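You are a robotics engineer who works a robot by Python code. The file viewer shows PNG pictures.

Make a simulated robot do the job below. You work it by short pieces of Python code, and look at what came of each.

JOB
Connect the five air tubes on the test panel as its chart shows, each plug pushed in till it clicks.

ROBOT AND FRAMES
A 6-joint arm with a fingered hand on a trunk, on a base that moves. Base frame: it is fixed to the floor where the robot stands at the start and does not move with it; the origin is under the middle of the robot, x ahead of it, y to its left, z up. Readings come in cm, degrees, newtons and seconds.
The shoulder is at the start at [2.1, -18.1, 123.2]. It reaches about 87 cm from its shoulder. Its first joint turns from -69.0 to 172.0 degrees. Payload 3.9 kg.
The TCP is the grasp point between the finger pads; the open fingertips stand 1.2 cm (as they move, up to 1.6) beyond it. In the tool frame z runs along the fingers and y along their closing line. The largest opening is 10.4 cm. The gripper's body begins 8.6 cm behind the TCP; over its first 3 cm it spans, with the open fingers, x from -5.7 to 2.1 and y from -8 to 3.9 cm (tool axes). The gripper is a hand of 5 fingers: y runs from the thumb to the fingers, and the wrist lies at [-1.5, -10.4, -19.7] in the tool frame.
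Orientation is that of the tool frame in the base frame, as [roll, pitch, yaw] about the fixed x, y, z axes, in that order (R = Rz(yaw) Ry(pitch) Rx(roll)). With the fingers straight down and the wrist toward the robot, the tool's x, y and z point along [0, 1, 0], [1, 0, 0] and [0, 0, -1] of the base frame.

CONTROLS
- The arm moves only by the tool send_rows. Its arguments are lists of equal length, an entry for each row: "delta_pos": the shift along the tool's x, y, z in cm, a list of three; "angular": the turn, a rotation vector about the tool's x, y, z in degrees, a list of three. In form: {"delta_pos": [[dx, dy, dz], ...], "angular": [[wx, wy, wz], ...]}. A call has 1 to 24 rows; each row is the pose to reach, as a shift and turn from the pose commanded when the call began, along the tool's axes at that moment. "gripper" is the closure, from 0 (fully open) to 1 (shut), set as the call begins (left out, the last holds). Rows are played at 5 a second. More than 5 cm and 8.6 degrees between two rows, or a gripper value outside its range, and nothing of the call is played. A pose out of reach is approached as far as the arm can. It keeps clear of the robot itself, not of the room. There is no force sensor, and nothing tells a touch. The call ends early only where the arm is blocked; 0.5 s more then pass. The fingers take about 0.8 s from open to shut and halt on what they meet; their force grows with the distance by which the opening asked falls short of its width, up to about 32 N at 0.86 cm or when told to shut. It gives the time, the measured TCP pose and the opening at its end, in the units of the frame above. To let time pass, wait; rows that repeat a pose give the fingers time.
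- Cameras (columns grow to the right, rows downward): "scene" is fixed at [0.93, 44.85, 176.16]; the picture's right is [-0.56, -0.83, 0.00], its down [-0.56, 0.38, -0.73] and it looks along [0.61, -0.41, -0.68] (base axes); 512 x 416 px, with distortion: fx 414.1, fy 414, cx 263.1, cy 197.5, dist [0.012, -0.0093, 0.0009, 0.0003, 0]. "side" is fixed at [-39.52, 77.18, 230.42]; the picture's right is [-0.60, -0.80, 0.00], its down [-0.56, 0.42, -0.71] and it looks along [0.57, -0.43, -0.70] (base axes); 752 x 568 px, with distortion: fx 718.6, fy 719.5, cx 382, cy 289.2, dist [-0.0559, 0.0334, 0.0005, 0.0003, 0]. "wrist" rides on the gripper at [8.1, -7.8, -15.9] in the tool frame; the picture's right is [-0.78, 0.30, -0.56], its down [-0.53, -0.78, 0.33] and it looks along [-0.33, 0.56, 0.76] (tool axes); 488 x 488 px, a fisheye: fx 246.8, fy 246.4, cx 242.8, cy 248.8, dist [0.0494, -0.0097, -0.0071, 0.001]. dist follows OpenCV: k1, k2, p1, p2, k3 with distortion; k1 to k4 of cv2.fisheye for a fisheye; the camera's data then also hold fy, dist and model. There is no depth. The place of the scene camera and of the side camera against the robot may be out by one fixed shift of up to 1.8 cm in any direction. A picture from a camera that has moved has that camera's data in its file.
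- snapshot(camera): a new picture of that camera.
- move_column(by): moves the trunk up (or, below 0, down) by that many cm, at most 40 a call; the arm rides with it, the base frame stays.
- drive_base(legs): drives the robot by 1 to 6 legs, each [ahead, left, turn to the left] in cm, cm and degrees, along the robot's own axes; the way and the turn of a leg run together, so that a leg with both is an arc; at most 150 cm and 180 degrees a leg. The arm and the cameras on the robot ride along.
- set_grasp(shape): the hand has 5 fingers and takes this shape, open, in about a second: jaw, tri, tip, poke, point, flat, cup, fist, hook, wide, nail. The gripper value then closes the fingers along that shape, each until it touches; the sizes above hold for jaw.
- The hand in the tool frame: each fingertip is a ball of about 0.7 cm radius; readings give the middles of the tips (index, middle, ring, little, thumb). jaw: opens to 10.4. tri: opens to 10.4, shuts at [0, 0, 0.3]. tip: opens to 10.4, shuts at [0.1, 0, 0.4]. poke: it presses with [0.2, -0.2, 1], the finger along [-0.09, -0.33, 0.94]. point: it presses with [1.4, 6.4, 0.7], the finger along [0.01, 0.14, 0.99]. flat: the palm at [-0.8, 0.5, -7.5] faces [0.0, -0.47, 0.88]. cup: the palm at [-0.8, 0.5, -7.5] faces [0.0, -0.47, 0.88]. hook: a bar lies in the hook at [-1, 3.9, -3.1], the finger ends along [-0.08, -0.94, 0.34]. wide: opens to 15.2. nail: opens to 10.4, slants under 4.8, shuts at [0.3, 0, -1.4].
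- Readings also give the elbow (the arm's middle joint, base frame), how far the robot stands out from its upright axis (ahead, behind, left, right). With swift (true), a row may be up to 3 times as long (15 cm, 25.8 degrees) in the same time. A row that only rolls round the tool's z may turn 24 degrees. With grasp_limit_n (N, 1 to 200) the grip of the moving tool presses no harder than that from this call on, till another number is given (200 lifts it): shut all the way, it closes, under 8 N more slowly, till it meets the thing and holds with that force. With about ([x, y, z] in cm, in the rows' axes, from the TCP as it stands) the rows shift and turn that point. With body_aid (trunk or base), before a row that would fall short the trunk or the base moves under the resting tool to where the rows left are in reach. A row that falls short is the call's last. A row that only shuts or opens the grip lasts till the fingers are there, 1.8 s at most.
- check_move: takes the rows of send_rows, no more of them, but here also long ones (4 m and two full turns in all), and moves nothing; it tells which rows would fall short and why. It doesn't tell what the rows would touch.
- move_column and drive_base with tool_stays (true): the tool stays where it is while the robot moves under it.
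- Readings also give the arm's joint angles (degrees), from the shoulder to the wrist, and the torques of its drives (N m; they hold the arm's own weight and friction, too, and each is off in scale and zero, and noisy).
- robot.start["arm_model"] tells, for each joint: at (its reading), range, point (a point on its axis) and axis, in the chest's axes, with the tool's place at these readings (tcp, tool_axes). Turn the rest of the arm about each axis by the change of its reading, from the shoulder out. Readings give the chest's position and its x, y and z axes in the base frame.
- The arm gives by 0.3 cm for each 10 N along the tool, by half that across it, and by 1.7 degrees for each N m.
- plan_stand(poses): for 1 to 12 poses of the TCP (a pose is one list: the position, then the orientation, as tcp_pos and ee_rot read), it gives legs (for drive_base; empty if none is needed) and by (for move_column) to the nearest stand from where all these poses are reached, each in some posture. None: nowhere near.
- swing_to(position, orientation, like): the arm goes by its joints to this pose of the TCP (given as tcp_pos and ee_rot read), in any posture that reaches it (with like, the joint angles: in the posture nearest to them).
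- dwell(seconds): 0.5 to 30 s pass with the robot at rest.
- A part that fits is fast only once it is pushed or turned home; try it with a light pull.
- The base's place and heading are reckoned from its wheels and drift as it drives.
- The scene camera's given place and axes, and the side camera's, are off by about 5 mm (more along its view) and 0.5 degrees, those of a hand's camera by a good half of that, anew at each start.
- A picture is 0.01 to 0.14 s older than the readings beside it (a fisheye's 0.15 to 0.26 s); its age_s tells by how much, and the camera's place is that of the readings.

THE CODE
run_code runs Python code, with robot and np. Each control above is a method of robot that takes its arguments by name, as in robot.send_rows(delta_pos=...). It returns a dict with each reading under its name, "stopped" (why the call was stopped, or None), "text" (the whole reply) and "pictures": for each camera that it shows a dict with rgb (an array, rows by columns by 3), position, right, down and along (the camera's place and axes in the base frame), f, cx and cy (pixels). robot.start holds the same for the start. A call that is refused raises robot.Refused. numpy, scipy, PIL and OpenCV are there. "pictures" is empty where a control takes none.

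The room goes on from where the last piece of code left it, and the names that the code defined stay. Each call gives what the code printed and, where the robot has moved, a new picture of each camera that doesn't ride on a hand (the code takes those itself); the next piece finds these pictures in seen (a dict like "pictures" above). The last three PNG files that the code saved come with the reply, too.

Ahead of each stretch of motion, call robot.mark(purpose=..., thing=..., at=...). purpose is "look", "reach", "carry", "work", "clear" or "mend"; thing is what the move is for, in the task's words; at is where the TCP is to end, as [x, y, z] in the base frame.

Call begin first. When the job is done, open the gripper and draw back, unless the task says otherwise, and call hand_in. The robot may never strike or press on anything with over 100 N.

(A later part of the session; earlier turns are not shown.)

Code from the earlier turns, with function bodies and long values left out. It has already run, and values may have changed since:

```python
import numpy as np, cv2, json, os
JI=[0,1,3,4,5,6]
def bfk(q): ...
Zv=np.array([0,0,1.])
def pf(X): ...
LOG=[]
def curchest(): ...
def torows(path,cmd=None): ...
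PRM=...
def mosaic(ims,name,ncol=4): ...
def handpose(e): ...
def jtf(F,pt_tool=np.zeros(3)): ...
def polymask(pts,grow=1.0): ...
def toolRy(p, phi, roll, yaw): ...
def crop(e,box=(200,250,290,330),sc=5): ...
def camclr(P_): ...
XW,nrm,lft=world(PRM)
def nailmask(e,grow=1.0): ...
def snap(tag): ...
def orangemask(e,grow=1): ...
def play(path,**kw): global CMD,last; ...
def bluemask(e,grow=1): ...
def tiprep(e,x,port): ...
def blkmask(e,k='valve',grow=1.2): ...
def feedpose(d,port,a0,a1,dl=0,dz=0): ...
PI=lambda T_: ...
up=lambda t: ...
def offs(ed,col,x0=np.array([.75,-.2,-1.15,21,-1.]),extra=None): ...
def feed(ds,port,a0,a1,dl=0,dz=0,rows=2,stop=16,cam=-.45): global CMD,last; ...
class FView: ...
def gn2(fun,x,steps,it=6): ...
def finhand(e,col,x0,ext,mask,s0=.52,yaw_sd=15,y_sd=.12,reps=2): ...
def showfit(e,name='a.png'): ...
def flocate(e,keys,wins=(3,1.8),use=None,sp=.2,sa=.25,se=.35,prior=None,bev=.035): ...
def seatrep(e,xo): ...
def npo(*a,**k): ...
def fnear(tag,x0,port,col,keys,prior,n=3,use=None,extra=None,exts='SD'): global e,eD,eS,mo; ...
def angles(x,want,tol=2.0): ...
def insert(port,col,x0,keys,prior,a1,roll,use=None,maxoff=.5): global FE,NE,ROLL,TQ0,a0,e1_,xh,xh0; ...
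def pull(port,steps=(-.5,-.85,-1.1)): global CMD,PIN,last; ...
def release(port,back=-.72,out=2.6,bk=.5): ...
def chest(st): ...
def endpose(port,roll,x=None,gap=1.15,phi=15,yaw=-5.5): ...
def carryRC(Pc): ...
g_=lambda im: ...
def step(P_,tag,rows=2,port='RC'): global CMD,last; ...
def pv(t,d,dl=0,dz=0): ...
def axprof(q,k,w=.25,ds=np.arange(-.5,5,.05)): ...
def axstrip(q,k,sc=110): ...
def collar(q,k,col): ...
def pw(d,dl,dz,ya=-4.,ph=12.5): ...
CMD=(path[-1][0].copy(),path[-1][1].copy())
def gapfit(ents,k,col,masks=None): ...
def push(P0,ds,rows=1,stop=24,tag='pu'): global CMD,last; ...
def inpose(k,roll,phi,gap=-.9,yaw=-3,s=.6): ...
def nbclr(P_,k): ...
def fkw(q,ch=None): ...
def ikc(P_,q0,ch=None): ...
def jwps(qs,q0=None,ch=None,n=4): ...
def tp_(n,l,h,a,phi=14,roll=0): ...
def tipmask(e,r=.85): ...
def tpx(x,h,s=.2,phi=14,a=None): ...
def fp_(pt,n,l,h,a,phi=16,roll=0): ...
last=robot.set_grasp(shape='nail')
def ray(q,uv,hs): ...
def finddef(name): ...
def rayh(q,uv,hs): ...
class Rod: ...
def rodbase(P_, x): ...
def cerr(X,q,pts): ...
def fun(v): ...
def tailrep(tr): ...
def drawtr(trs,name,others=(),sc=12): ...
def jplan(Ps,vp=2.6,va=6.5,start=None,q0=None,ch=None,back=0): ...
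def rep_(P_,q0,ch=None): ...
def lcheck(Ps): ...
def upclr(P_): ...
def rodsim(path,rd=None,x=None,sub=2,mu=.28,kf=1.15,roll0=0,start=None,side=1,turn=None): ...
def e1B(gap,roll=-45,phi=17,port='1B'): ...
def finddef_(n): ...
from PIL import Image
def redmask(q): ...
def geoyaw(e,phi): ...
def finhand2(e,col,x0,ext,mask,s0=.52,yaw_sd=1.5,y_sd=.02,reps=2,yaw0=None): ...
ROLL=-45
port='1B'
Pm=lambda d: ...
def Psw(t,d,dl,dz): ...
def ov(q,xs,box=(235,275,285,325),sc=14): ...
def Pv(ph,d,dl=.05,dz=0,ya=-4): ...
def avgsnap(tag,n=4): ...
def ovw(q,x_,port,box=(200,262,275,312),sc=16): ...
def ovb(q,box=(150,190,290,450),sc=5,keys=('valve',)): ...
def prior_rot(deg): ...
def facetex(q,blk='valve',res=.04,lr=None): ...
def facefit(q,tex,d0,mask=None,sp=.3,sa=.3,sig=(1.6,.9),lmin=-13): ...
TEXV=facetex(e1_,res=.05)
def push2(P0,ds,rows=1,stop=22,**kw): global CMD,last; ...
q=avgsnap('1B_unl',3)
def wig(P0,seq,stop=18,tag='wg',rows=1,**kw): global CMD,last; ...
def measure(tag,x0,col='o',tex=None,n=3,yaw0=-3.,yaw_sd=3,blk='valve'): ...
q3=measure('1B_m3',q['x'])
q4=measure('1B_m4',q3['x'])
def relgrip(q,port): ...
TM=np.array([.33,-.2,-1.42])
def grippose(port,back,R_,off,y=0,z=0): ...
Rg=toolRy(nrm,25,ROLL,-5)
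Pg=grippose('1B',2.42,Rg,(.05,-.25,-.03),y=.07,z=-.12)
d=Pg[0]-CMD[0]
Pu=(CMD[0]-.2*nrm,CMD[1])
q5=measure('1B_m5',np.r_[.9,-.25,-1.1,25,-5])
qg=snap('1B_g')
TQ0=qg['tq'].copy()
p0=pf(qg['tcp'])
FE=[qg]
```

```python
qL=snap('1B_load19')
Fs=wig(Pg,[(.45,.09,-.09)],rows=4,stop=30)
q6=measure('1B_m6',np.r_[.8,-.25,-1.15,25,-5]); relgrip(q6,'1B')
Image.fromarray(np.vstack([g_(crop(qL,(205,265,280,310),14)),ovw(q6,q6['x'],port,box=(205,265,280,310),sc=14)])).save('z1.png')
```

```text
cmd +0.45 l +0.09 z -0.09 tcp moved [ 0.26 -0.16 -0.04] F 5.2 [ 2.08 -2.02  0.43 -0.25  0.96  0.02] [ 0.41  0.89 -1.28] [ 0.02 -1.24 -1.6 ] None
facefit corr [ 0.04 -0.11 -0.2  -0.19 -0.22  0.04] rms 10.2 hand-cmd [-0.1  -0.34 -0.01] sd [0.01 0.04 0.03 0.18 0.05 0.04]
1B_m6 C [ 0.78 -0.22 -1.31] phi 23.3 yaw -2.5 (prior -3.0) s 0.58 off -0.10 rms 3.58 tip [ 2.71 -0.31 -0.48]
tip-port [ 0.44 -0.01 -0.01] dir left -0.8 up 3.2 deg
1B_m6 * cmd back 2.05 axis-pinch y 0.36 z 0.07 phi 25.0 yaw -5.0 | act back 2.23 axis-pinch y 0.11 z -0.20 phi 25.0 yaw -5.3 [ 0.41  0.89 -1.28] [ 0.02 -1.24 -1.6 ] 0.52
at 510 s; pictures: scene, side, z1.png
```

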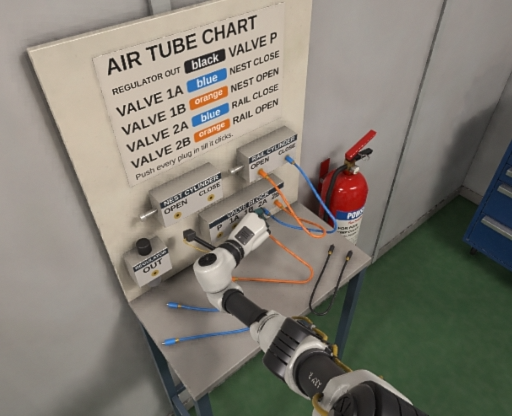

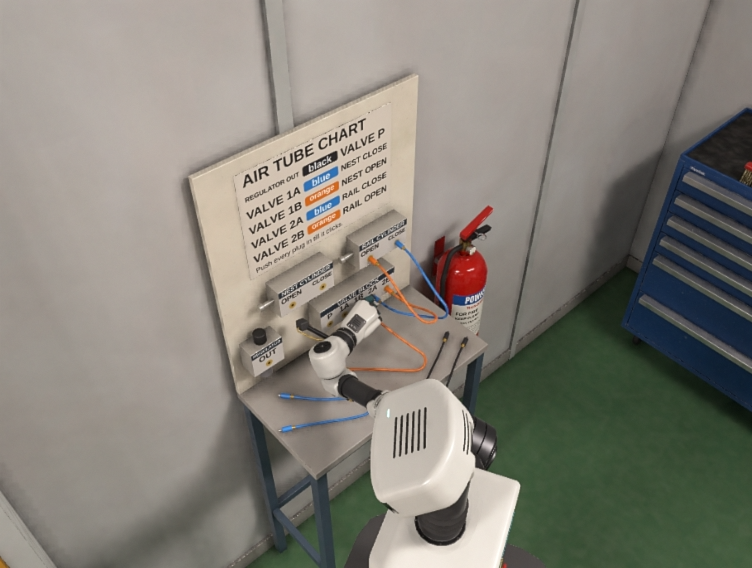

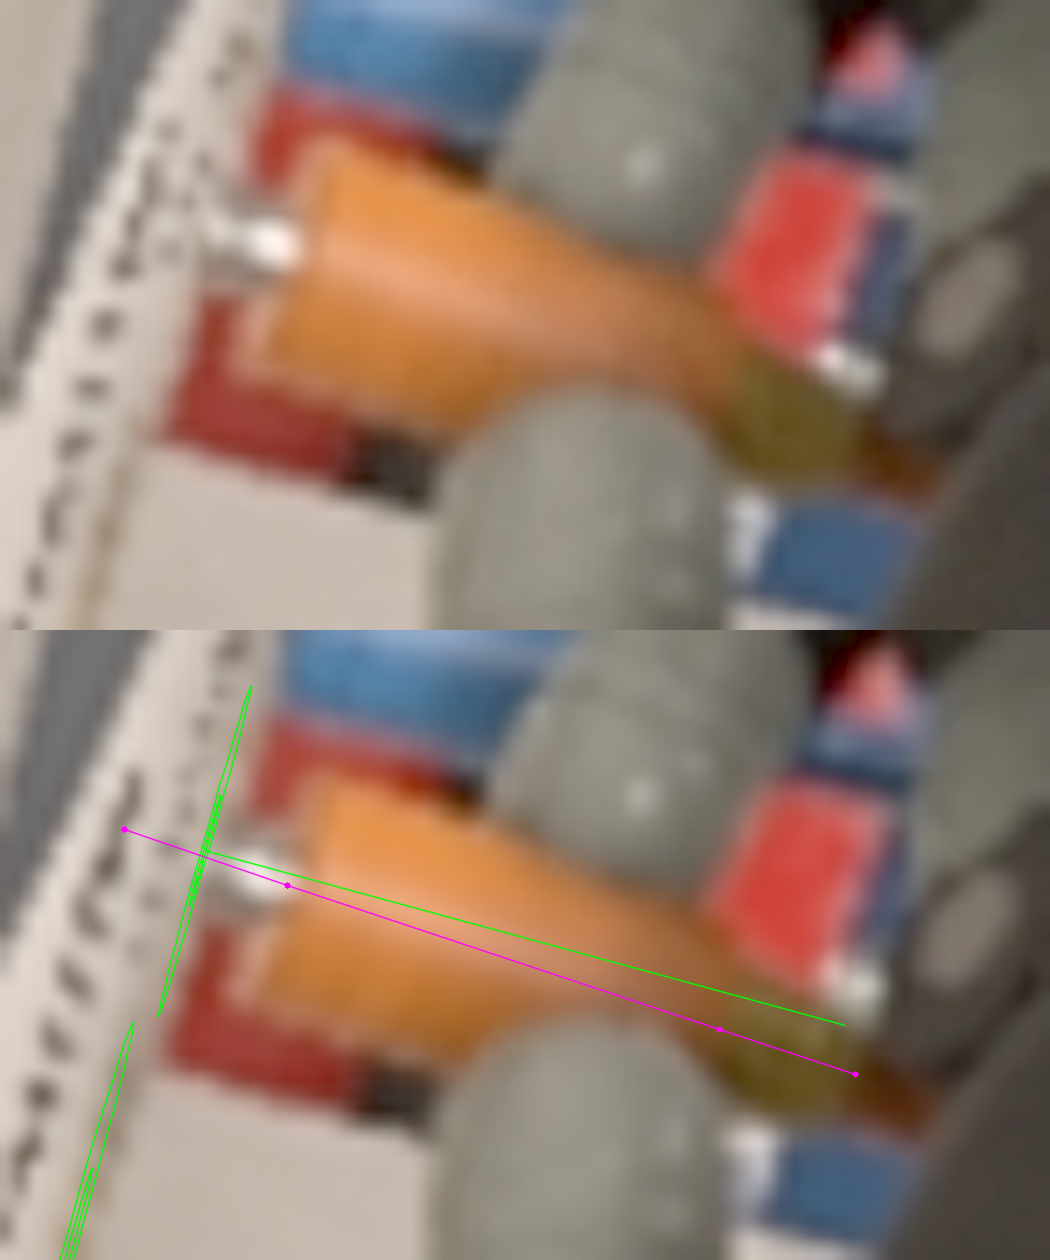

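```python
def Jq(z,pt=TM):
    c,Rc=curchest(); qq=np.array(z['q'])[None]; p,R,P,Ax=bfk(qq); x=p[0]+R[0]@pt
    Jf=np.array([[np.cross(Ax[0,j],x-P[0,j])@(Rc.T@F) for F in (nrm,lft,Zv)] for j in JI])/100
    Jm=np.array([[Ax[0,j]@(Rc.T@F) for F in (nrm,lft,Zv)] for j in JI]); return Jf,Jm
Jf,Jm=Jq(q6); print(Jf.round(3)); print(Jm.round(2))
sd=np.array([.8,1.5,.6,.15,.15,.07])
A_=Jf/sd[:,None]; C_=np.linalg.inv(A_.T@A_); print('sd F',np.sqrt(np.diag(C_)))
base_=None
for z in LOG:
    tg=z.get('tag','')
    if 'tq' in z and (tg.startswith('1B') or tg.startswith('wg')) and z['i']>=qq_i if False else ('tq' in z and (tg.startswith('1B') or tg.startswith('wg'))):
        if tg in('1B_s.05','1B_s.33') or tg.startswith('1B_p0') or tg.startswith('1B_p1'): continue
        dt=(z['tq']-q5['tq'])[JI]; print('%-20s'%tg,dt.round(2),'F on plug (n,l,z)',(C_@A_.T@(dt/sd)).round(1),'res',(dt-Jf@(C_@A_.T@(dt/sd))).round(2))
```

```text
[[ 0.32  0.16  0.38]
 [ 0.03 -0.52  0.49]
 [ 0.2   0.21  0.28]
 [-0.07 -0.06 -0.17]
 [ 0.17  0.09 -0.08]
 [ 0.02  0.    0.03]]
[[ 0.45 -0.89 -0.  ]
 [-0.82 -0.42 -0.39]
 [ 0.19 -0.85  0.5 ]
 [ 0.92 -0.02 -0.38]
 [ 0.38  0.04  0.92]
 [ 0.28 -0.96 -0.07]]
sd F [1.5  2.32 0.68]
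1B_v26               [ 1.71  1.22  1.21 -0.68  0.11  0.16] F on plug (n,l,z) [2.  0.1 3.1] res [-0.12 -0.31 -0.08  0.   -0.    0.04]
1B_v26b              [ 1.71  1.22  1.21 -0.68  0.11  0.16] F on plug (n,l,z) [2.  0.1 3.1] res [-0.12 -0.31 -0.08  0.   -0.    0.04]
1B_v26b              [ 1.71  1.22  1.21 -0.68  0.11  0.16] F on plug (n,l,z) [2.  0.1 3.1] res [-0.12 -0.31 -0.08  0.   -0.    0.04]
1B_v26b              [ 1.71  1.22  1.21 -0.68  0.11  0.16] F on plug (n,l,z) [2.  0.1 3.1] res [-0.12 -0.31 -0.08  0.   -0.    0.04]
1B_v26b              [ 1.71  1.22  1.21 -0.68  0.11  0.16] F on plug (n,l,z) [2.  0.1 3.1] res [-0.12 -0.31 -0.08  0.   -0.    0.04]
1B_push1             [ 7.39  4.11  4.13 -1.7   2.61  0.59] F on plug (n,l,z) [19.6 -4.9  4.1] res [ 0.36 -1.04  0.06  0.11 -0.04  0.11]
1B_push2             [ 7.39  4.11  4.13 -1.7   2.61  0.59] F on plug (n,l,z) [19.6 -4.9  4.1] res [ 0.36 -1.04  0.06  0.11 -0.04  0.11]
1B_unl               [ 2.08  1.94  0.98 -0.61  0.33  0.19] F on plug (n,l,z) [ 4.1 -2.   2.6] res [ 0.09 -0.51 -0.17  0.01 -0.01  0.05]
1B_unl               [ 2.08  1.94  0.98 -0.61  0.33  0.19] F on plug (n,l,z) [ 4.1 -2.   2.6] res [ 0.09 -0.51 -0.17  0.01 -0.01  0.05]
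1B_unl               [ 2.08  1.94  0.98 -0.61  0.33  0.19] F on plug (n,l,z) [ 4.1 -2.   2.6] res [ 0.09 -0.51 -0.17  0.01 -0.01  0.05]
wg0.6_0.15_0.03      [ 3.1   3.09  2.02 -0.95  0.48  0.27] F on plug (n,l,z) [ 5.8 -2.2  4.2] res [ 0.   -0.32  0.14  0.05 -0.02  0.05]
wg1.0_0.15_0.03      [ 5.64  3.19  3.35 -1.34  1.64  0.41] F on plug (n,l,z) [12.7 -2.6  4. ] res [ 0.46 -0.55  0.21  0.1  -0.03  0.06]
wg1.05_0.33_0.03     [ 5.14  1.21  3.5  -1.43  1.83  0.35] F on plug (n,l,z) [11.5  1.   3.3] res [ 0.04 -0.24  0.04  0.03 -0.01  0.03]
wg1.1_0.15_0.2       [ 5.32  4.9   4.23 -1.45  1.82  0.42] F on plug (n,l,z) [14.4 -3.6  4.4] res [-0.35  0.41  0.88  0.11 -0.02  0.03]
wg1.15_-0.03_0.03    [ 5.1   3.12  3.02 -1.15  1.95  0.36] F on plug (n,l,z) [14.1 -3.3  2.4] res [ 0.22 -0.21  0.21  0.06 -0.02  0.03]
wg1.2_0.15_-0.15     [ 5.25  2.11  2.74 -1.04  2.33  0.38] F on plug (n,l,z) [15.7 -3.3  1. ] res [ 0.36 -0.62 -0.02  0.06 -0.03  0.06]
wg1.25_0.15_0.03     [ 5.41  3.79  3.98 -1.31  2.2   0.37] F on plug (n,l,z) [15.4 -2.9  2.7] res [-0.1   0.46  0.72  0.09 -0.01  0.  ]
wg0.6_0.15_0.03      [ 1.6   1.42  2.36 -0.49  0.88  0.14] F on plug (n,l,z) [5.5 0.1 1. ] res [-0.55  0.78  0.96  0.08 -0.    0.  ]
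1B_m3                [ 1.6   1.42  2.36 -0.49  0.88  0.14] F on plug (n,l,z) [5.5 0.1 1. ] res [-0.55  0.78  0.96  0.08 -0.    0.  ]
1B_m3                [ 1.6   1.42  2.36 -0.49  0.88  0.14] F on plug (n,l,z) [5.5 0.1 1. ] res [-0.55  0.78  0.96  0.08 -0.    0.  ]
1B_m3                [ 1.6   1.42  2.36 -0.49  0.88  0.14] F on plug (n,l,z) [5.5 0.1 1. ] res [-0.55  0.78  0.96  0.08 -0.    0.  ]
wg1.2_0.18_0.1       [ 5.54  3.06  3.47 -1.32  1.47  0.38] F on plug (n,l,z) [11.5 -1.9  4.3] res [ 0.55 -0.37  0.36  0.12 -0.04  0.05]
wg1.6_0.18_0.1       [ 7.53  3.21  4.67 -1.76  2.7   0.57] F on plug (n,l,z) [18.9 -2.7  4.1] res [ 0.37 -0.77  0.29  0.13 -0.04  0.1 ]
wg1.9_0.18_0.1       [ 8.88  2.9   5.26 -1.92  3.46  0.59] F on plug (n,l,z) [22.8 -2.4  3.3] res [ 0.73 -0.65  0.25  0.13 -0.04  0.06]
1B_load20            [ 8.88  2.9   5.26 -1.92  3.46  0.59] F on plug (n,l,z) [22.8 -2.4  3.3] res [ 0.73 -0.65  0.25  0.13 -0.04  0.06]
wg0.9_0.18_0.1       [ 3.2   1.07  1.81 -0.79  0.6   0.19] F on plug (n,l,z) [4.7 0.2 2.9] res [ 0.56 -0.37  0.01  0.06 -0.02  0.02]
1B_m4                [ 3.2   1.07  1.81 -0.79  0.6   0.19] F on plug (n,l,z) [4.7 0.2 2.9] res [ 0.56 -0.37  0.01  0.06 -0.02  0.02]
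1B_m4                [ 3.2   1.07  1.81 -0.79  0.6   0.19] F on plug (n,l,z) [4.7 0.2 2.9] res [ 0.56 -0.37  0.01  0.06 -0.02  0.02]
1B_m4                [ 3.2   1.07  1.81 -0.79  0.6   0.19] F on plug (n,l,z) [4.7 0.2 2.9] res [ 0.56 -0.37  0.01  0.06 -0.02  0.02]
1B_m5                [0. 0. 0. 0. 0. 0.] F on plug (n,l,z) [0. 0. 0.] res [0. 0. 0. 0. 0. 0.]
1B_m5                [0. 0. 0. 0. 0. 0.] F on plug (n,l,z) [0. 0. 0.] res [0. 0. 0. 0. 0. 0.]
1B_m5                [0. 0. 0. 0. 0. 0.] F on plug (n,l,z) [0. 0. 0.] res [0. 0. 0. 0. 0. 0.]
1B_g                 [ 0.16  1.37  0.98 -0.12  0.07  0.06] F on plug (n,l,z) [ 1.2 -0.9  0.9] res [-0.42  0.46  0.67  0.06 -0.    0.02]
wg0.5_0.05_-0.05     [ 2.65  1.54  1.3  -0.53  1.2   0.19] F on plug (n,l,z) [ 8.4 -2.4  0.5] res [ 0.14 -0.24 -0.04  0.02 -0.01  0.02]
wg0.9_0.08_-0.08     [ 5.15  2.42  2.93 -1.    2.32  0.34] F on plug (n,l,z) [15.5 -3.2  0.9] res [ 0.35 -0.19  0.22  0.07 -0.02  0.02]
wg1.3_0.09_-0.09     [ 6.88  0.62  3.68 -1.28  3.48  0.34] F on plug (n,l,z) [20.2 -0.7 -0.6] res [ 0.75 -0.04 -0.08  0.03 -0.01 -0.04]
1B_load19            [ 6.88  0.62  3.68 -1.28  3.48  0.34] F on plug (n,l,z) [20.2 -0.7 -0.6] res [ 0.75 -0.04 -0.08  0.03 -0.01 -0.04]
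wg0.45_0.09_-0.09    [ 2.24 -0.65  1.41 -0.37  1.03  0.08] F on plug (n,l,z) [ 5.1  1.4 -0.3] res [ 0.46  0.07  0.15  0.04 -0.01 -0.02]
1B_m6                [ 2.24 -0.65  1.41 -0.37  1.03  0.08] F on plug (n,l,z) [ 5.1  1.4 -0.3] res [ 0.46  0.07  0.15  0.04 -0.01 -0.02]
1B_m6                [ 2.24 -0.65  1.41 -0.37  1.03  0.08] F on plug (n,l,z) [ 5.1  1.4 -0.3] res [ 0.46  0.07  0.15  0.04 -0.01 -0.02]
1B_m6                [ 2.24 -0.65  1.41 -0.37  1.03  0.08] F on plug (n,l,z) [ 5.1  1.4 -0.3] res [ 0.46  0.07  0.15  0.04 -0.01 -0.02]
at 510 s; pictures: none, as the robot has not moved
```

```python
def byTag(t,k=-1): return [z for z in LOG if z.get('tag')==t][k]
def pinchrel(z,port):
    hp_,hR=handpose(z); tm=(z['tips'][0]+z['tips'][4])/2; return pf(hp_+hR@TM)-pf(XW[port])
def ffit(z,tex=None,verbose=False):
    import io,contextlib
    mk=(orangemask(z,3)|bluemask(z,2))|polymask([(213,272),(230,272),(230,290),(213,290)],0); best=None; z.setdefault('rings',{})
    for dn in (-.25,0,.25):
        f=io.StringIO()
        with contextlib.redirect_stdout(f): facefit(z,tex or TEXV,np.r_[dn*nrm,0,0,0],mask=mk,sa=.5,sig=(3,1.8,1.0))
        rms=float(f.getvalue().split('rms')[1].split()[0])
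        if best is None or rms<best[0]: best=(rms,PRM[f"p{z['i']}"].copy(),f.getvalue())
    PRM[f"p{z['i']}"]=best[1]
    if verbose: print(best[2].strip())
    return best[0]
for t in ('1B_v26b','1B_push2','1B_unl','wg1.25_0.15_0.03','1B_m3','1B_load20','1B_m4','1B_m5','1B_g','wg0.9_0.08_-0.08','1B_load19','1B_m6'):
    z=byTag(t); r=ffit(z) if t not in('1B_v26b','1B_unl','1B_m3','1B_m4','1B_m5','1B_m6') else 0
    hp_,hR=handpose(z); n_=hR.T@nrm
    print('%-18s'%t,'rms %.1f'%r,'pinch',pinchrel(z,'1B').round(2),'reading',(pf(z['tcp']+z['R']@TM)-pf(XW['1B'])).round(2),'cmd',(pf(z['cmd'][0]+z['cmd'][1]@TM)-pf(XW['1B'])).round(2),'phi %.1f yaw %.1f'%(np.degrees(np.arctan2(n_[2],n_[0])),np.degrees(np.arcsin(n_[1]))),'corr',PRM[f"p{z['i']}"].round(2))
```

```text
1B_v26b            rms 0.0 pinch [-2.42  0.2  -0.1 ] reading [-2.43  0.19 -0.04] cmd [-2.4   0.31 -0.01] phi 23.8 yaw -4.2 corr [ 0.59  0.01 -0.06 -0.02  1.44 -1.4 ]
1B_push2           rms 11.0 pinch [-1.97 -0.01  0.04] reading [-1.9   0.17  0.18] cmd [-1.1   0.25  0.19] phi 25.6 yaw -4.2 corr [-0.05 -0.16 -0.2  -0.19 -0.13 -0.05]
1B_unl             rms 0.0 pinch [-1.95  0.03  0.16] reading [-2.13  0.19  0.15] cmd [-1.9   0.25  0.19] phi 25.9 yaw -4.1 corr [ 0.26 -0.08 -0.15 -0.54 -0.16 -0.26]
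wg1.25_0.15_0.03   rms 9.3 pinch [-1.74  0.07  0.12] reading [-1.75  0.27  0.27] cmd [-1.15  0.4   0.22] phi 26.1 yaw -4.2 corr [-0.01 -0.15 -0.27 -0.4  -0.4   0.  ]
1B_m3              rms 0.0 pinch [-1.81  0.03  0.11] reading [-1.81  0.31  0.27] cmd [-1.8   0.4   0.22] phi 25.9 yaw -4.1 corr [ 0.01 -0.23 -0.26 -0.36 -0.26 -0.05]
1B_load20          rms 7.5 pinch [-1.49 -0.07  0.17] reading [-1.52  0.1   0.31] cmd [-0.5   0.43  0.29] phi 26.2 yaw -4.3 corr [-0.11 -0.14 -0.22 -0.25 -0.54  0.3 ]
1B_m4              rms 0.0 pinch [-1.57  0.16  0.21] reading [-1.65  0.28  0.24] cmd [-1.5   0.43  0.29] phi 26.3 yaw -4.2 corr [-0.   -0.12 -0.04  0.   -0.51  0.14]
1B_m5              rms 0.0 pinch [-2.41 -0.04 -0.03] reading [-2.43  0.03  0.04] cmd [-2.47  0.21 -0.11] phi 24.7 yaw -5.1 corr [ 0.08 -0.02 -0.2  -0.46 -0.05 -0.21]
1B_g               rms 10.3 pinch [-2.42  0.03 -0.06] reading [-2.45  0.27 -0.02] cmd [-2.47  0.21 -0.11] phi 24.7 yaw -5.1 corr [ 0.07 -0.19 -0.18 -0.45 -0.21 -0.13]
wg0.9_0.08_-0.08   rms 9.0 pinch [-2.23  0.1  -0.19] reading [-2.25  0.16 -0.11] cmd [-1.57  0.29 -0.19] phi 24.8 yaw -5.4 corr [ 0.02 -0.06 -0.09 -0.02 -0.2  -0.08]
code349:22: RuntimeWarning: Mean of empty slice.
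  yy,xx=np.nonzero(m); B=np.c_[np.ones(len(xx)),(xx-xx.mean())/50,(yy-yy.mean())/50]
numpy/_core/_methods.py:144: RuntimeWarning: invalid value encountered in scalar divide
  ret = ret.dtype.type(ret / rcount)
1B_load19          rms 10.6 pinch [-2.03 -0.27 -0.41] reading [-2.02 -0.02 -0.13] cmd [-1.17  0.3  -0.2 ] phi 25.1 yaw -5.6 corr [-0.08 -0.32 -0.13  0.5  -0.49  0.16]
1B_m6              rms 0.0 pinch [-2.12 -0.03 -0.21] reading [-2.18  0.11 -0.06] cmd [-2.02  0.3  -0.2 ] phi 25.0 yaw -5.3 corr [ 0.04 -0.11 -0.2  -0.19 -0.22  0.04]
at 510 s; pictures: none, as the robot has not moved
```

```python
def wigrows(P0,seq,tag):
    global last,CMD
    path=[(P0[0]+d*nrm+dl*lft+dz*Zv,P0[1]) for d,dl,dz in seq]; assert min(camclr(p_)[1] for p_ in path)>-.45
    last=robot.send_rows(**torows(path)); CMD=(path[-1][0].copy(),path[-1][1].copy()); z=snap(tag); FE.append(z)
    J=jtf(-nrm); dt=(z['tq']-TQ0)[JI]; k=np.argmax(np.abs(J[3:]))+3; F_=-dt[k]/J[k]
    print(tag,'cmd',np.round(seq[-1],2),'tcp moved',(pf(z['tcp'])-p0).round(2),'F %.1f'%F_,dt.round(2),z['tips'][0],z['tips'][4],last['stopped']); return F_
FE=[q6]; cl,cz=.22,.14
F=wigrows(Pg,[(.5,.12,.14),(.7,.16,.16),(.9,.2,cz),(1.0,cl,cz),(1.0,cl,cz)],'1B_w1')
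if F>10.5:
    th=np.radians(np.arange(0,361,45)); r_=np.array([.15,.2,.2,.2,.2,.2,.2,.15,0])
    F=wigrows(Pg,[(1.0+.02*i,cl+r*np.cos(t),cz+r*np.sin(t)) for i,(t,r) in enumerate(zip(th,r_))]+[(1.16,cl,cz)],'1B_w2')
dl_=(CMD[0]-Pg[0])@nrm
if F<13.5: F=wigrows(Pg,[(dl_+.2,cl+.03,cz),(dl_+.4,cl+.05,cz),(dl_+.4,cl+.05,cz)],'1B_w3')
dl_=(CMD[0]-Pg[0])@nrm
wigrows(Pg,[(dl_-max(0,F-3)/15.6,.08,.08)]*4,'1B_w4')
mosaic([g_(crop(z,(205,265,280,310),8)) for z in FE],'z1.png',ncol=2)
```

```text
1B_w1 cmd [1.   0.22 0.14] tcp moved [ 0.31 -0.16  0.  ] F 11.9 [ 4.65 -0.03  2.95 -1.03  2.2   0.27] [ 0.41  0.89 -1.28] [ 0.02 -1.24 -1.6 ] None
1B_w2 cmd [1.16 0.22 0.14] tcp moved [ 0.61 -0.07  0.17] F 11.3 [ 3.77 -1.97  2.02 -0.85  2.08  0.21] [ 0.41  0.89 -1.28] [-0.14 -1.12 -1.61] None
1B_w3 cmd [1.56 0.27 0.14] tcp moved [ 0.66 -0.07  0.19] F 16.7 [ 6.53 -1.26  3.2  -1.25  3.06  0.31] [ 0.41  0.89 -1.28] [-0.14 -1.12 -1.61] None
1B_w4 cmd [0.68 0.08 0.08] tcp moved [ 0.61 -0.2   0.11] F 2.0 [ 1.58 -1.69 -0.16 -0.12  0.37 -0.02] [ 0.44  0.71 -1.26] [ 0.02 -1.2  -1.52] None
at 515 s; pictures: scene, side, z1.png
```

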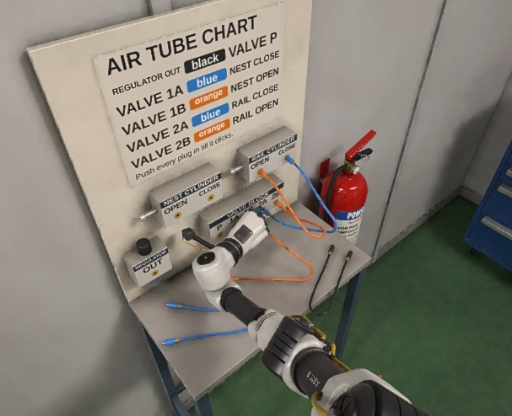

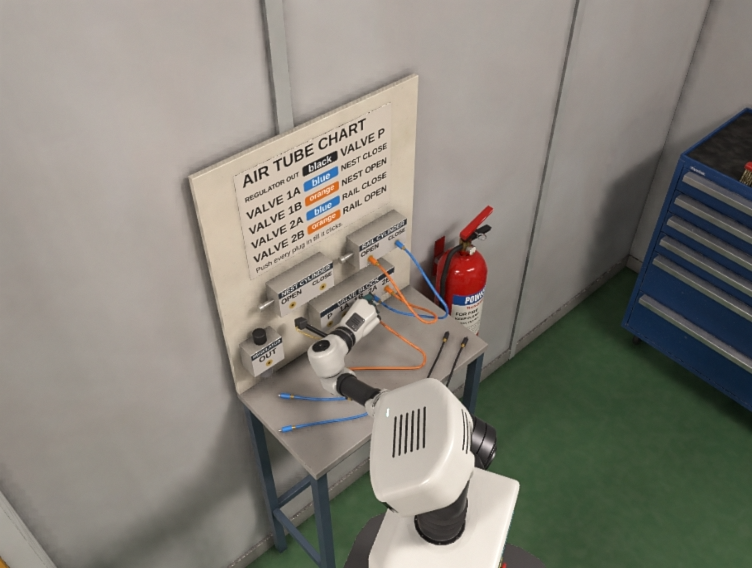

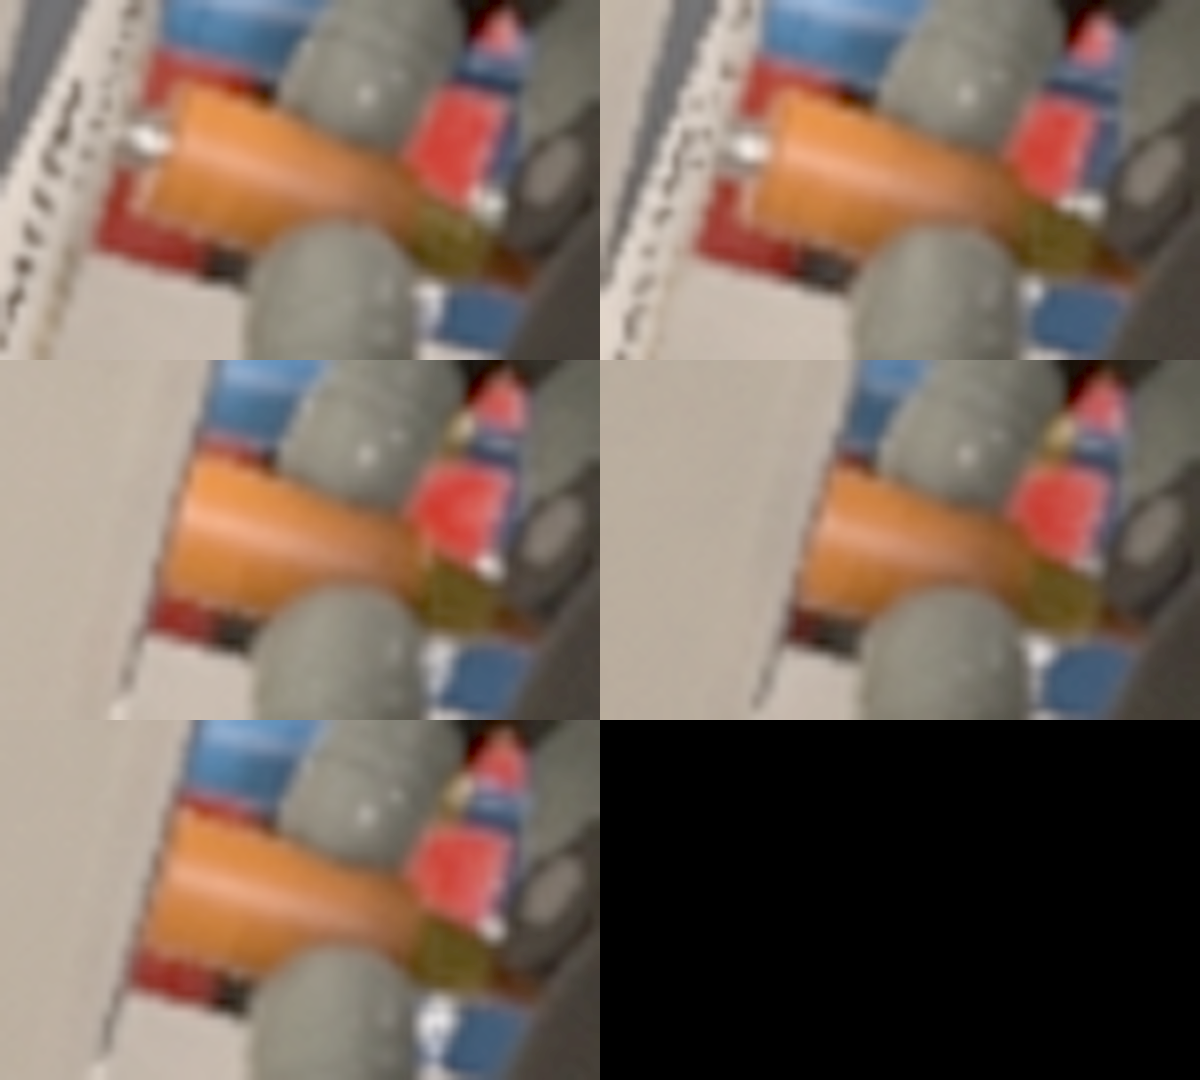

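```python
z=avgsnap('1B_m7',3); q7=z
flocate(z,['valve','nest','rail'],prior=[0.05,-.1,-.2,-.2,-.2,0],wins=(4,2.5,1.8))
mo=nailmask(z)|blkmask(z,'valve',.8)|bluemask(z,0)
z['x']=finhand2(z,'o',q6['x'],[],mo,yaw_sd=1.5,yaw0=-4,reps=3,y_sd=.03); tiprep(z,z['x'],port); print(pinchrel(z,port),(pf(z['tcp']+z['R']@TM)-pf(XW['1B'])).round(2))
Image.fromarray(np.vstack([ovw(k,k['x'],port,box=(205,255,280,310),sc=14) for k in (q6,q7)])).save('z1.png')
Image.fromarray(ovb(z,box=(120,170,300,460),sc=4)).save('z2.png')
```

```text
flocate n 53 corr [ 0.04 -0.03 -0.07 -0.07  0.05  0.05] hand-cmd [-0.   -0.26  0.06] sd [0.02 0.02 0.03]
1B_m7 C [ 0.8  -0.31 -1.38] phi 24.5 yaw -3.9 (prior -4.0) s 0.53 off -0.22 rms 3.51 tip [ 2.71 -0.46 -0.51]
tip-port [0.77 0.18 0.13] dir left -0.6 up 1.1 deg
[-1.79  0.03  0.03] [-1.83  0.07  0.09]
at 515 s; pictures: z1.png, z2.png
```

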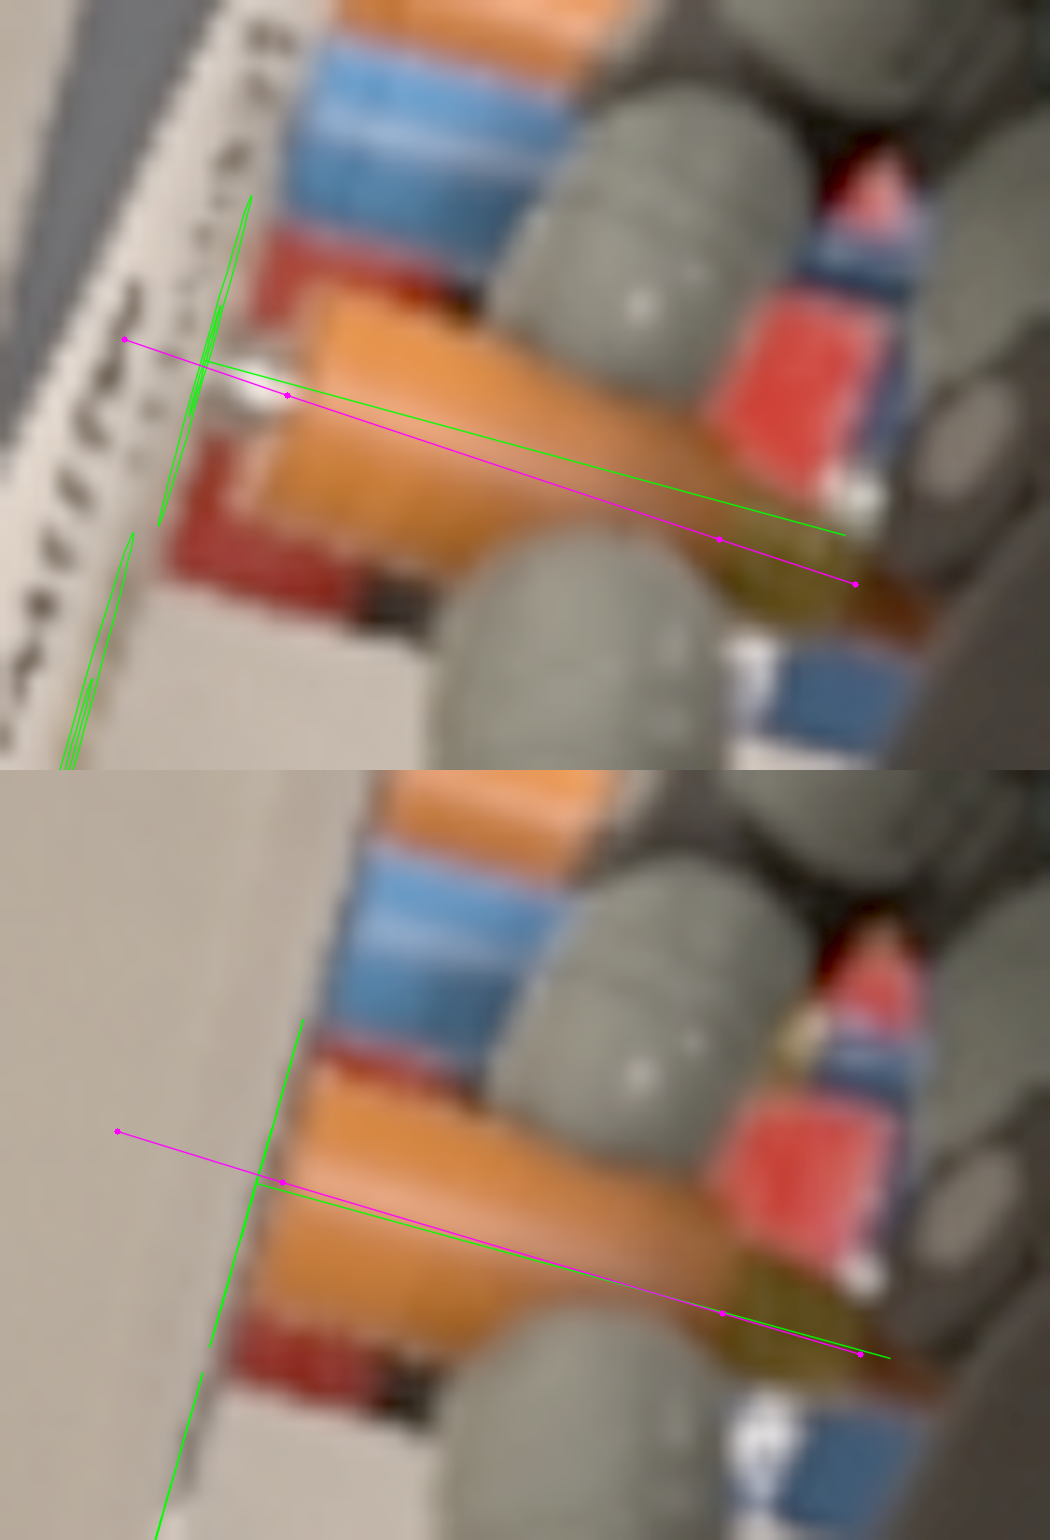

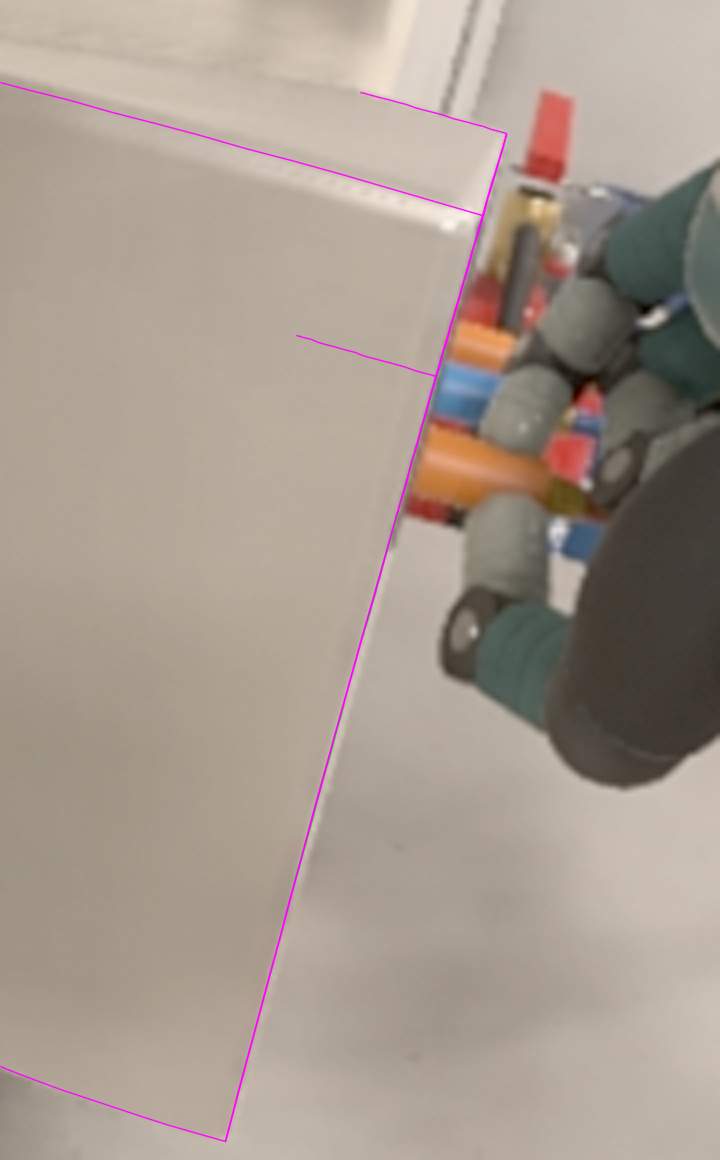

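```python
FE=[q7]; cl,cz=.24,.14
th=np.radians(np.arange(0,361,60)); 
F=wigrows(Pg,[(1.0,.15,.11),(1.35,cl,cz)]+[(1.45,cl+.18*np.cos(t),cz+.18*np.sin(t)) for t in th]+[(1.45,cl,cz)]*2,'1B_w5')
PIN=(CMD[0].copy(),CMD[1].copy())
d0=1.45-F/15.6; print('free at',d0)
F=wigrows(Pg,[(d0+.4,.12,.1),(d0-.1,.02,.05),(d0-.45,-.03,.03)]+[(d0-.55,-.05+.15*np.cos(t),.03+.15*np.sin(t)) for t in np.radians([0,90,180,270])]+[(d0-.55,-.05,.03)]*2,'1B_pull')
mosaic([g_(crop(z,(205,265,280,310),8)) for z in FE],'z1.png',ncol=3)
```

```text
1B_w5 cmd [1.45 0.24 0.14] tcp moved [ 0.74 -0.19  0.14] F 16.6 [ 5.69 -0.1   2.73 -1.05  3.04  0.34] [ 0.41  0.88 -1.27] [-0.19 -1.1  -1.59] None
free at 0.38703506941070365
1B_pull cmd [-0.16 -0.05  0.03] tcp moved [ 0.36 -0.04  0.02] F -11.8 [-3.4   0.57 -2.19  0.6  -2.19 -0.15] [ 0.38  0.81 -1.41] [ 0.35 -1.21 -1.48] None
at 519 s; pictures: scene, side, z1.png
```

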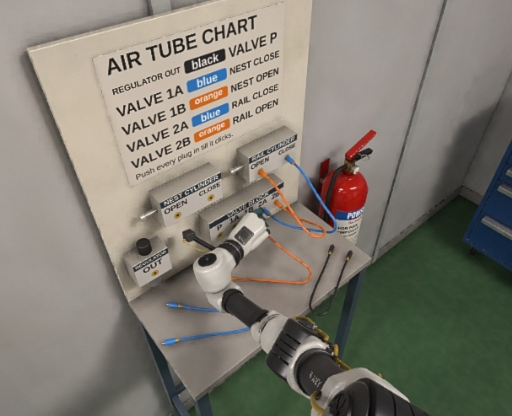

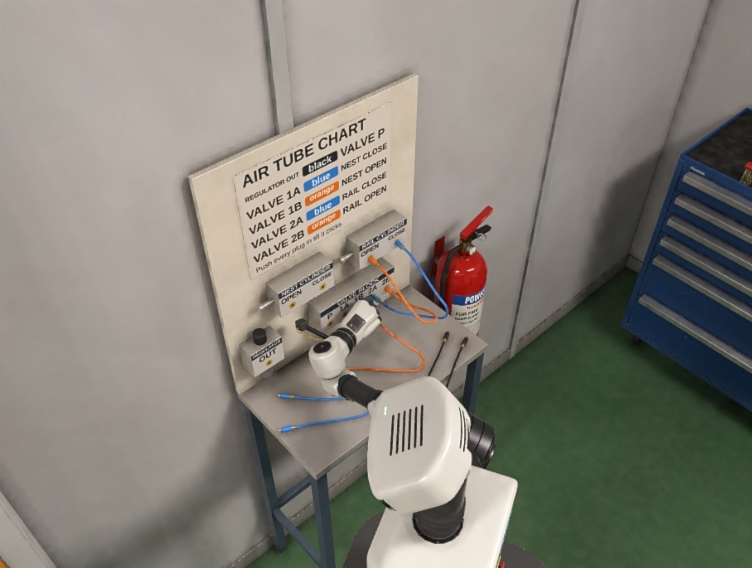

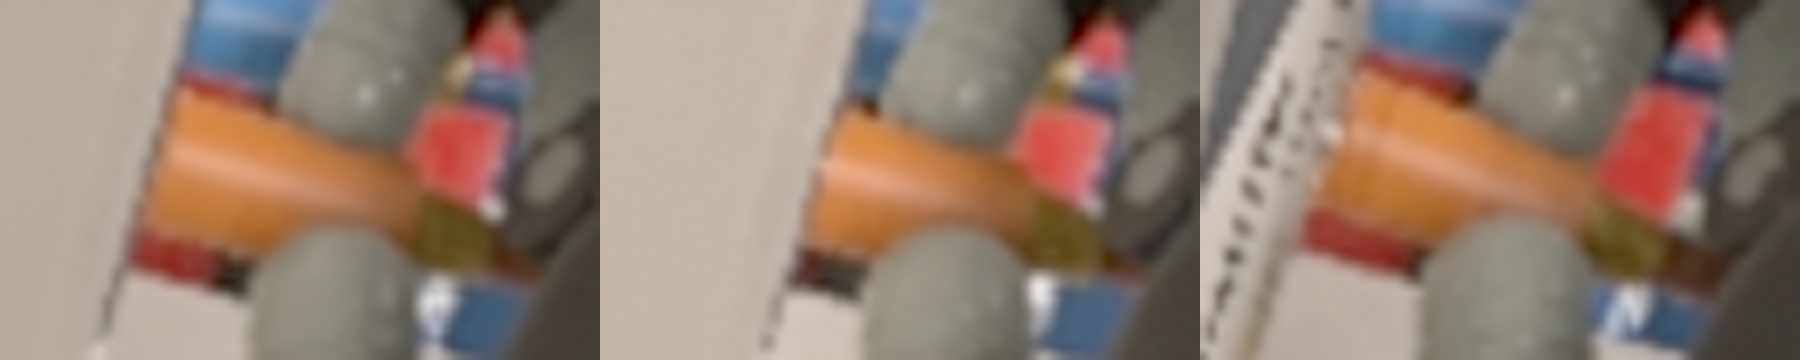

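```python
qP=avgsnap('1B_pull2',3)
Pz=(Pg[0]+.4*nrm+.03*lft+.05*Zv,Pg[1])
robot.mark(purpose='clear',thing='orange plug in port VALVE 1B',at=list(map(float,Pz[0])))
play([Pz]); play([Pz,(Pz[0]-.3*nrm,Pz[1]),(Pz[0]-.6*nrm,Pz[1]),(Pz[0]-.6*nrm,Pz[1]),(Pz[0]-.6*nrm,Pz[1])],gripper=.76,grasp_limit_n=200)
z=avgsnap('1B_rel',4); print(ffit(z,verbose=True)); ffit(qP,verbose=True)
ims=[]
for zz in (qP,z):
    for k,c in (('1B','o'),('2A','b'),('2B','o')):
        try: ims+=gapfit([zz],k,c,{zz['tag']:nailmask(zz)|(bluemask(zz,0) if c=='o' else orangemask(zz,0))})
        except Exception as ex: print(ex)
Image.fromarray(np.vstack([ovw(k,q7['x'],port,box=(205,240,280,305),sc=13) for k in (qP,z)])).save('z1.png')
```

```text
t 519.9 stop None tcp [65.37  4.69 96.5 ] err(n,l,z) [-0.    0.01 -0.02] rot err [ 0.13  0.2  -0.09] gap 0.17 tips [0.38, 0.93, -1.29] [0.19, -1.18, -1.55]
   q [23.1, 32.9, 0.0, 37.6, -60.2, -72.7, 132.6] tq [10.99, 13.8, 1.04, 5.03, -0.97, -1.03, 0.15]
t 521.7 stop None tcp [64.86  4.54 96.5 ] err(n,l,z) [ 0.07 -0.08 -0.02] rot err [ 0.08  0.08 -0.22] gap 2.51 tips [0.25, 2.05, -1.37] [0.21, -2.1, -1.43]
   q [21.1, 33.1, 0.0, 40.3, -59.1, -73.7, 132.1] tq [11.03, 11.61, 0.68, 4.95, -1.0, -0.46, 0.12]
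facefit corr [ 0.   -0.04 -0.13 -0.41 -0.05 -0.17] rms 11.9 hand-cmd [ 0.02 -0.17 -0.01] sd [0.01 0.02 0.02 0.09 0.04 0.04]
11.9
facefit corr [-0.01 -0.08 -0.19 -0.05 -0.39  0.16] rms 10.4 hand-cmd [ 0.62 -0.03 -0.1 ] sd [0.01 0.04 0.03 0.17 0.06 0.05]
1B gap 0.11 l 0.01 z 0.04 az 1.1 el -6.1 rms 3.00
2A gap -0.08 l 0.00 z -0.04 az 1.2 el -1.1 rms 2.01
2B gap -0.11 l -0.01 z 0.05 az 0.4 el -1.8 rms 3.18
1B gap 0.22 l -0.01 z 0.00 az 1.3 el -0.2 rms 3.79
2A gap 0.11 l -0.01 z 0.04 az -1.0 el -3.3 rms 1.94
2B gap 0.23 l 0.01 z 0.26 az -2.7 el 1.7 rms 3.38
at 522 s; pictures: scene, side, z1.png
```

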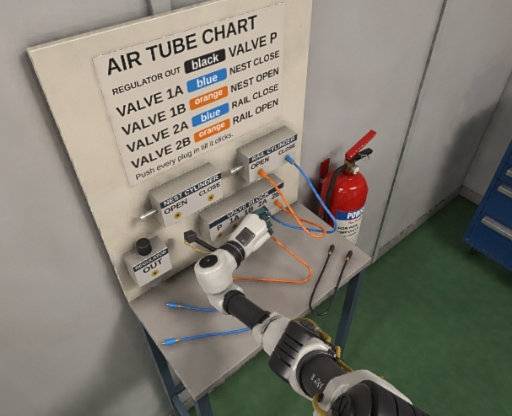

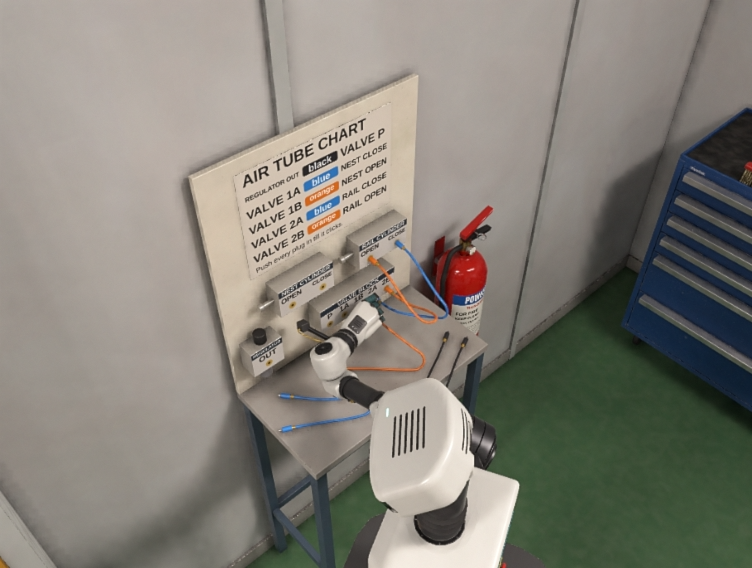

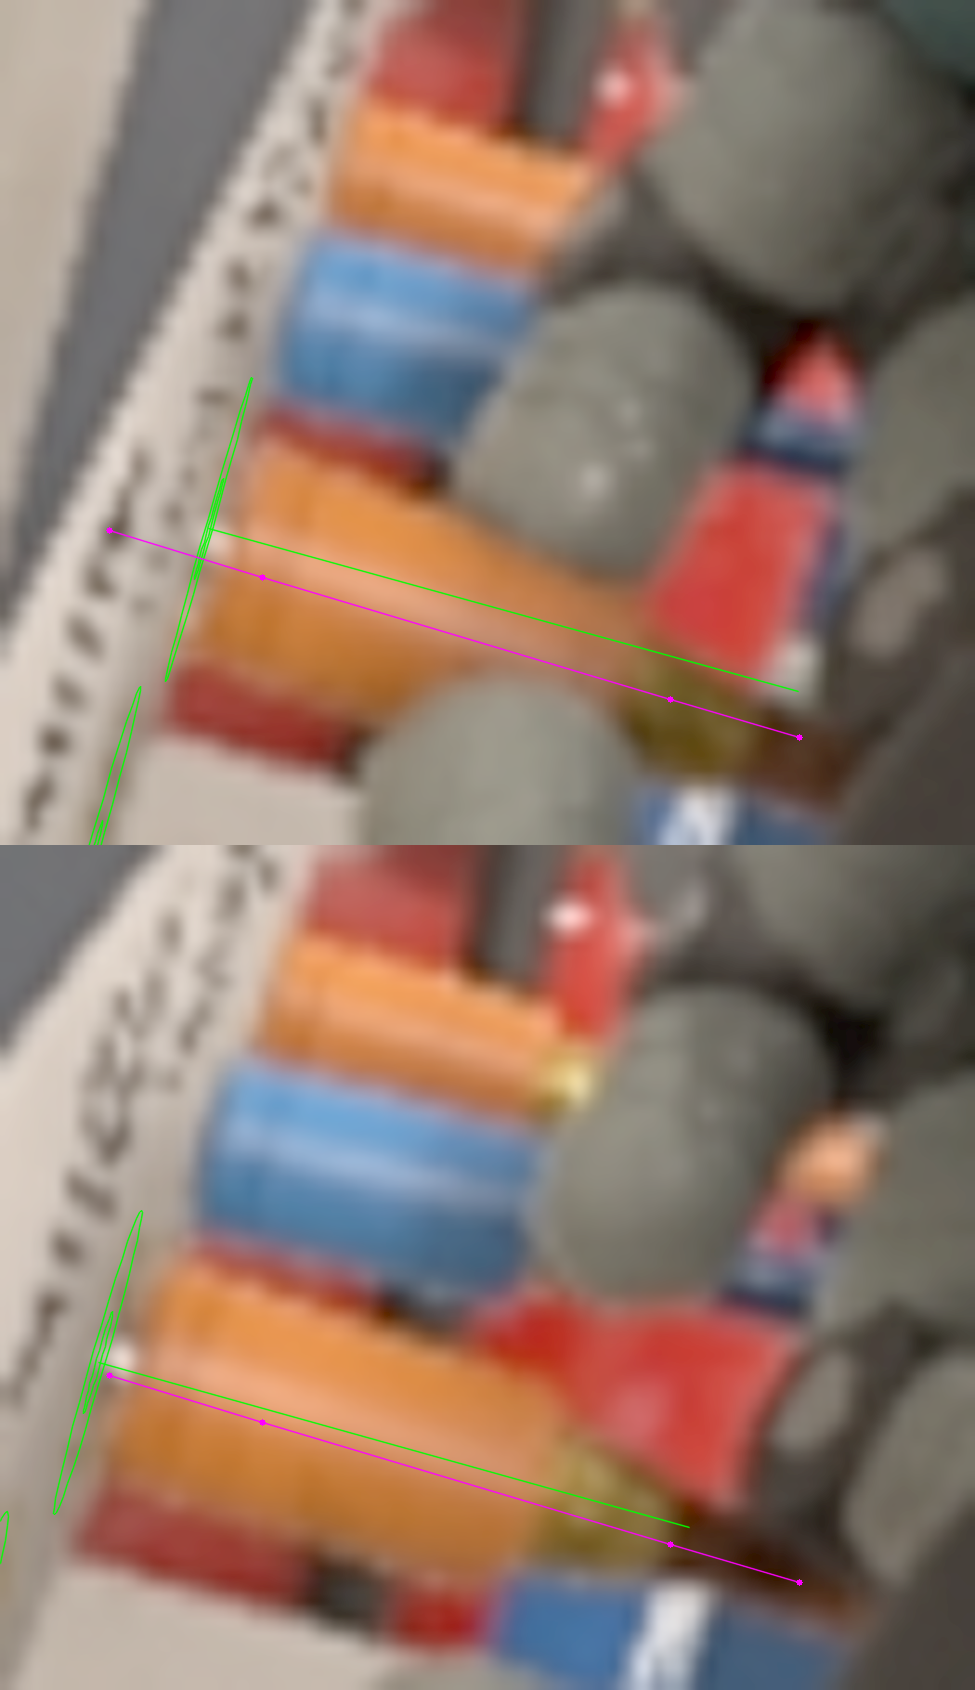

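```python
Rg2=toolRy(nrm,27,ROLL,-5.5)
Pg2=grippose('1B',2.2,Rg2,(.04,-.2,0.),y=0.,z=-.1)
print((pf(Pg2[0]+Pg2[1]@TM)-pf(XW['1B'])).round(2),(pf(CMD[0]+CMD[1]@TM)-pf(XW['1B'])).round(2))
robot.mark(purpose='work',thing='orange plug into port VALVE 1B till it clicks',at=list(map(float,Pg2[0]+.2*nrm)))
play([Pg2]*3); play([Pg2]*3,gripper=1.0,grasp_limit_n=200); qg=snap('1B_g2'); TQ0=qg['tq'].copy(); p0=pf(qg['tcp']); FE=[qg]
cl,cz=.2,.08
F=wigrows(Pg2,[(.5,.09,.04),(.95,.17,.07),(1.15,cl,cz),(1.15,cl,cz)],'1B_x1')
F=wigrows(Pg2,[(1.2+.03*i,cl+.03+.2*np.cos(t),cz+.2*np.sin(t)) for i,t in enumerate(np.radians(np.arange(0,361,51.4)))]+[(1.4,cl+.03,cz)]*2,'1B_x2')
wigrows(Pg2,[(1.4-max(0,F-2)/17,.03,.02)]*4,'1B_x3')
mosaic([g_(crop(z,(200,255,280,310),8)) for z in FE],'z1.png',ncol=2)
```

```text
[-2.24  0.13 -0.07] [-2.67  0.24 -0.06]
t 522.4 stop None tcp [65.28  4.51 96.63] err(n,l,z) [ 0.01 -0.04  0.11] rot err [ 0.18  0.06 -0.2 ] gap 2.51 tips [0.25, 2.05, -1.37] [0.21, -2.1, -1.43]
   q [21.4, 33.3, 0.0, 39.0, -60.5, -72.3, 134.8] tq [10.23, 11.34, 1.09, 5.42, -0.89, -0.6, 0.06]
t 524.1 stop None tcp [65.24  4.53 96.61] err(n,l,z) [-0.03 -0.02  0.09] rot err [ 0.15  0.15 -0.2 ] gap 0.48 tips [0.4, 0.73, -1.44] [0.26, -1.27, -1.56]
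   q [21.4, 33.2, 0.0, 39.1, -60.4, -72.3, 134.7] tq [11.48, 12.28, 0.81, 4.98, -1.04, -0.48, 0.14]
1B_x1 cmd [1.15 0.2  0.08] tcp moved [ 0.29 -0.03  0.06] F 16.2 [ 5.99  1.05  3.77 -1.32  2.93  0.42] [ 0.42  0.92 -1.38] [ 0.06 -1.18 -1.51] None
1B_x2 cmd [1.4  0.23 0.08] tcp moved [ 0.65 -0.09  0.04] F 19.9 [ 5.44 -0.13  4.59 -1.15  3.59  0.29] [ 0.42  0.92 -1.38] [-0.16 -1.11 -1.6 ] None
1B_x3 cmd [0.35 0.03 0.02] tcp moved [ 0.37 -0.02  0.05] F 0.5 [-0.85 -0.2   0.56  0.19  0.1   0.01] [ 0.42  0.92 -1.38] [ 0.09 -1.24 -1.59] None
at 528 s; pictures: scene, side, z1.png
```

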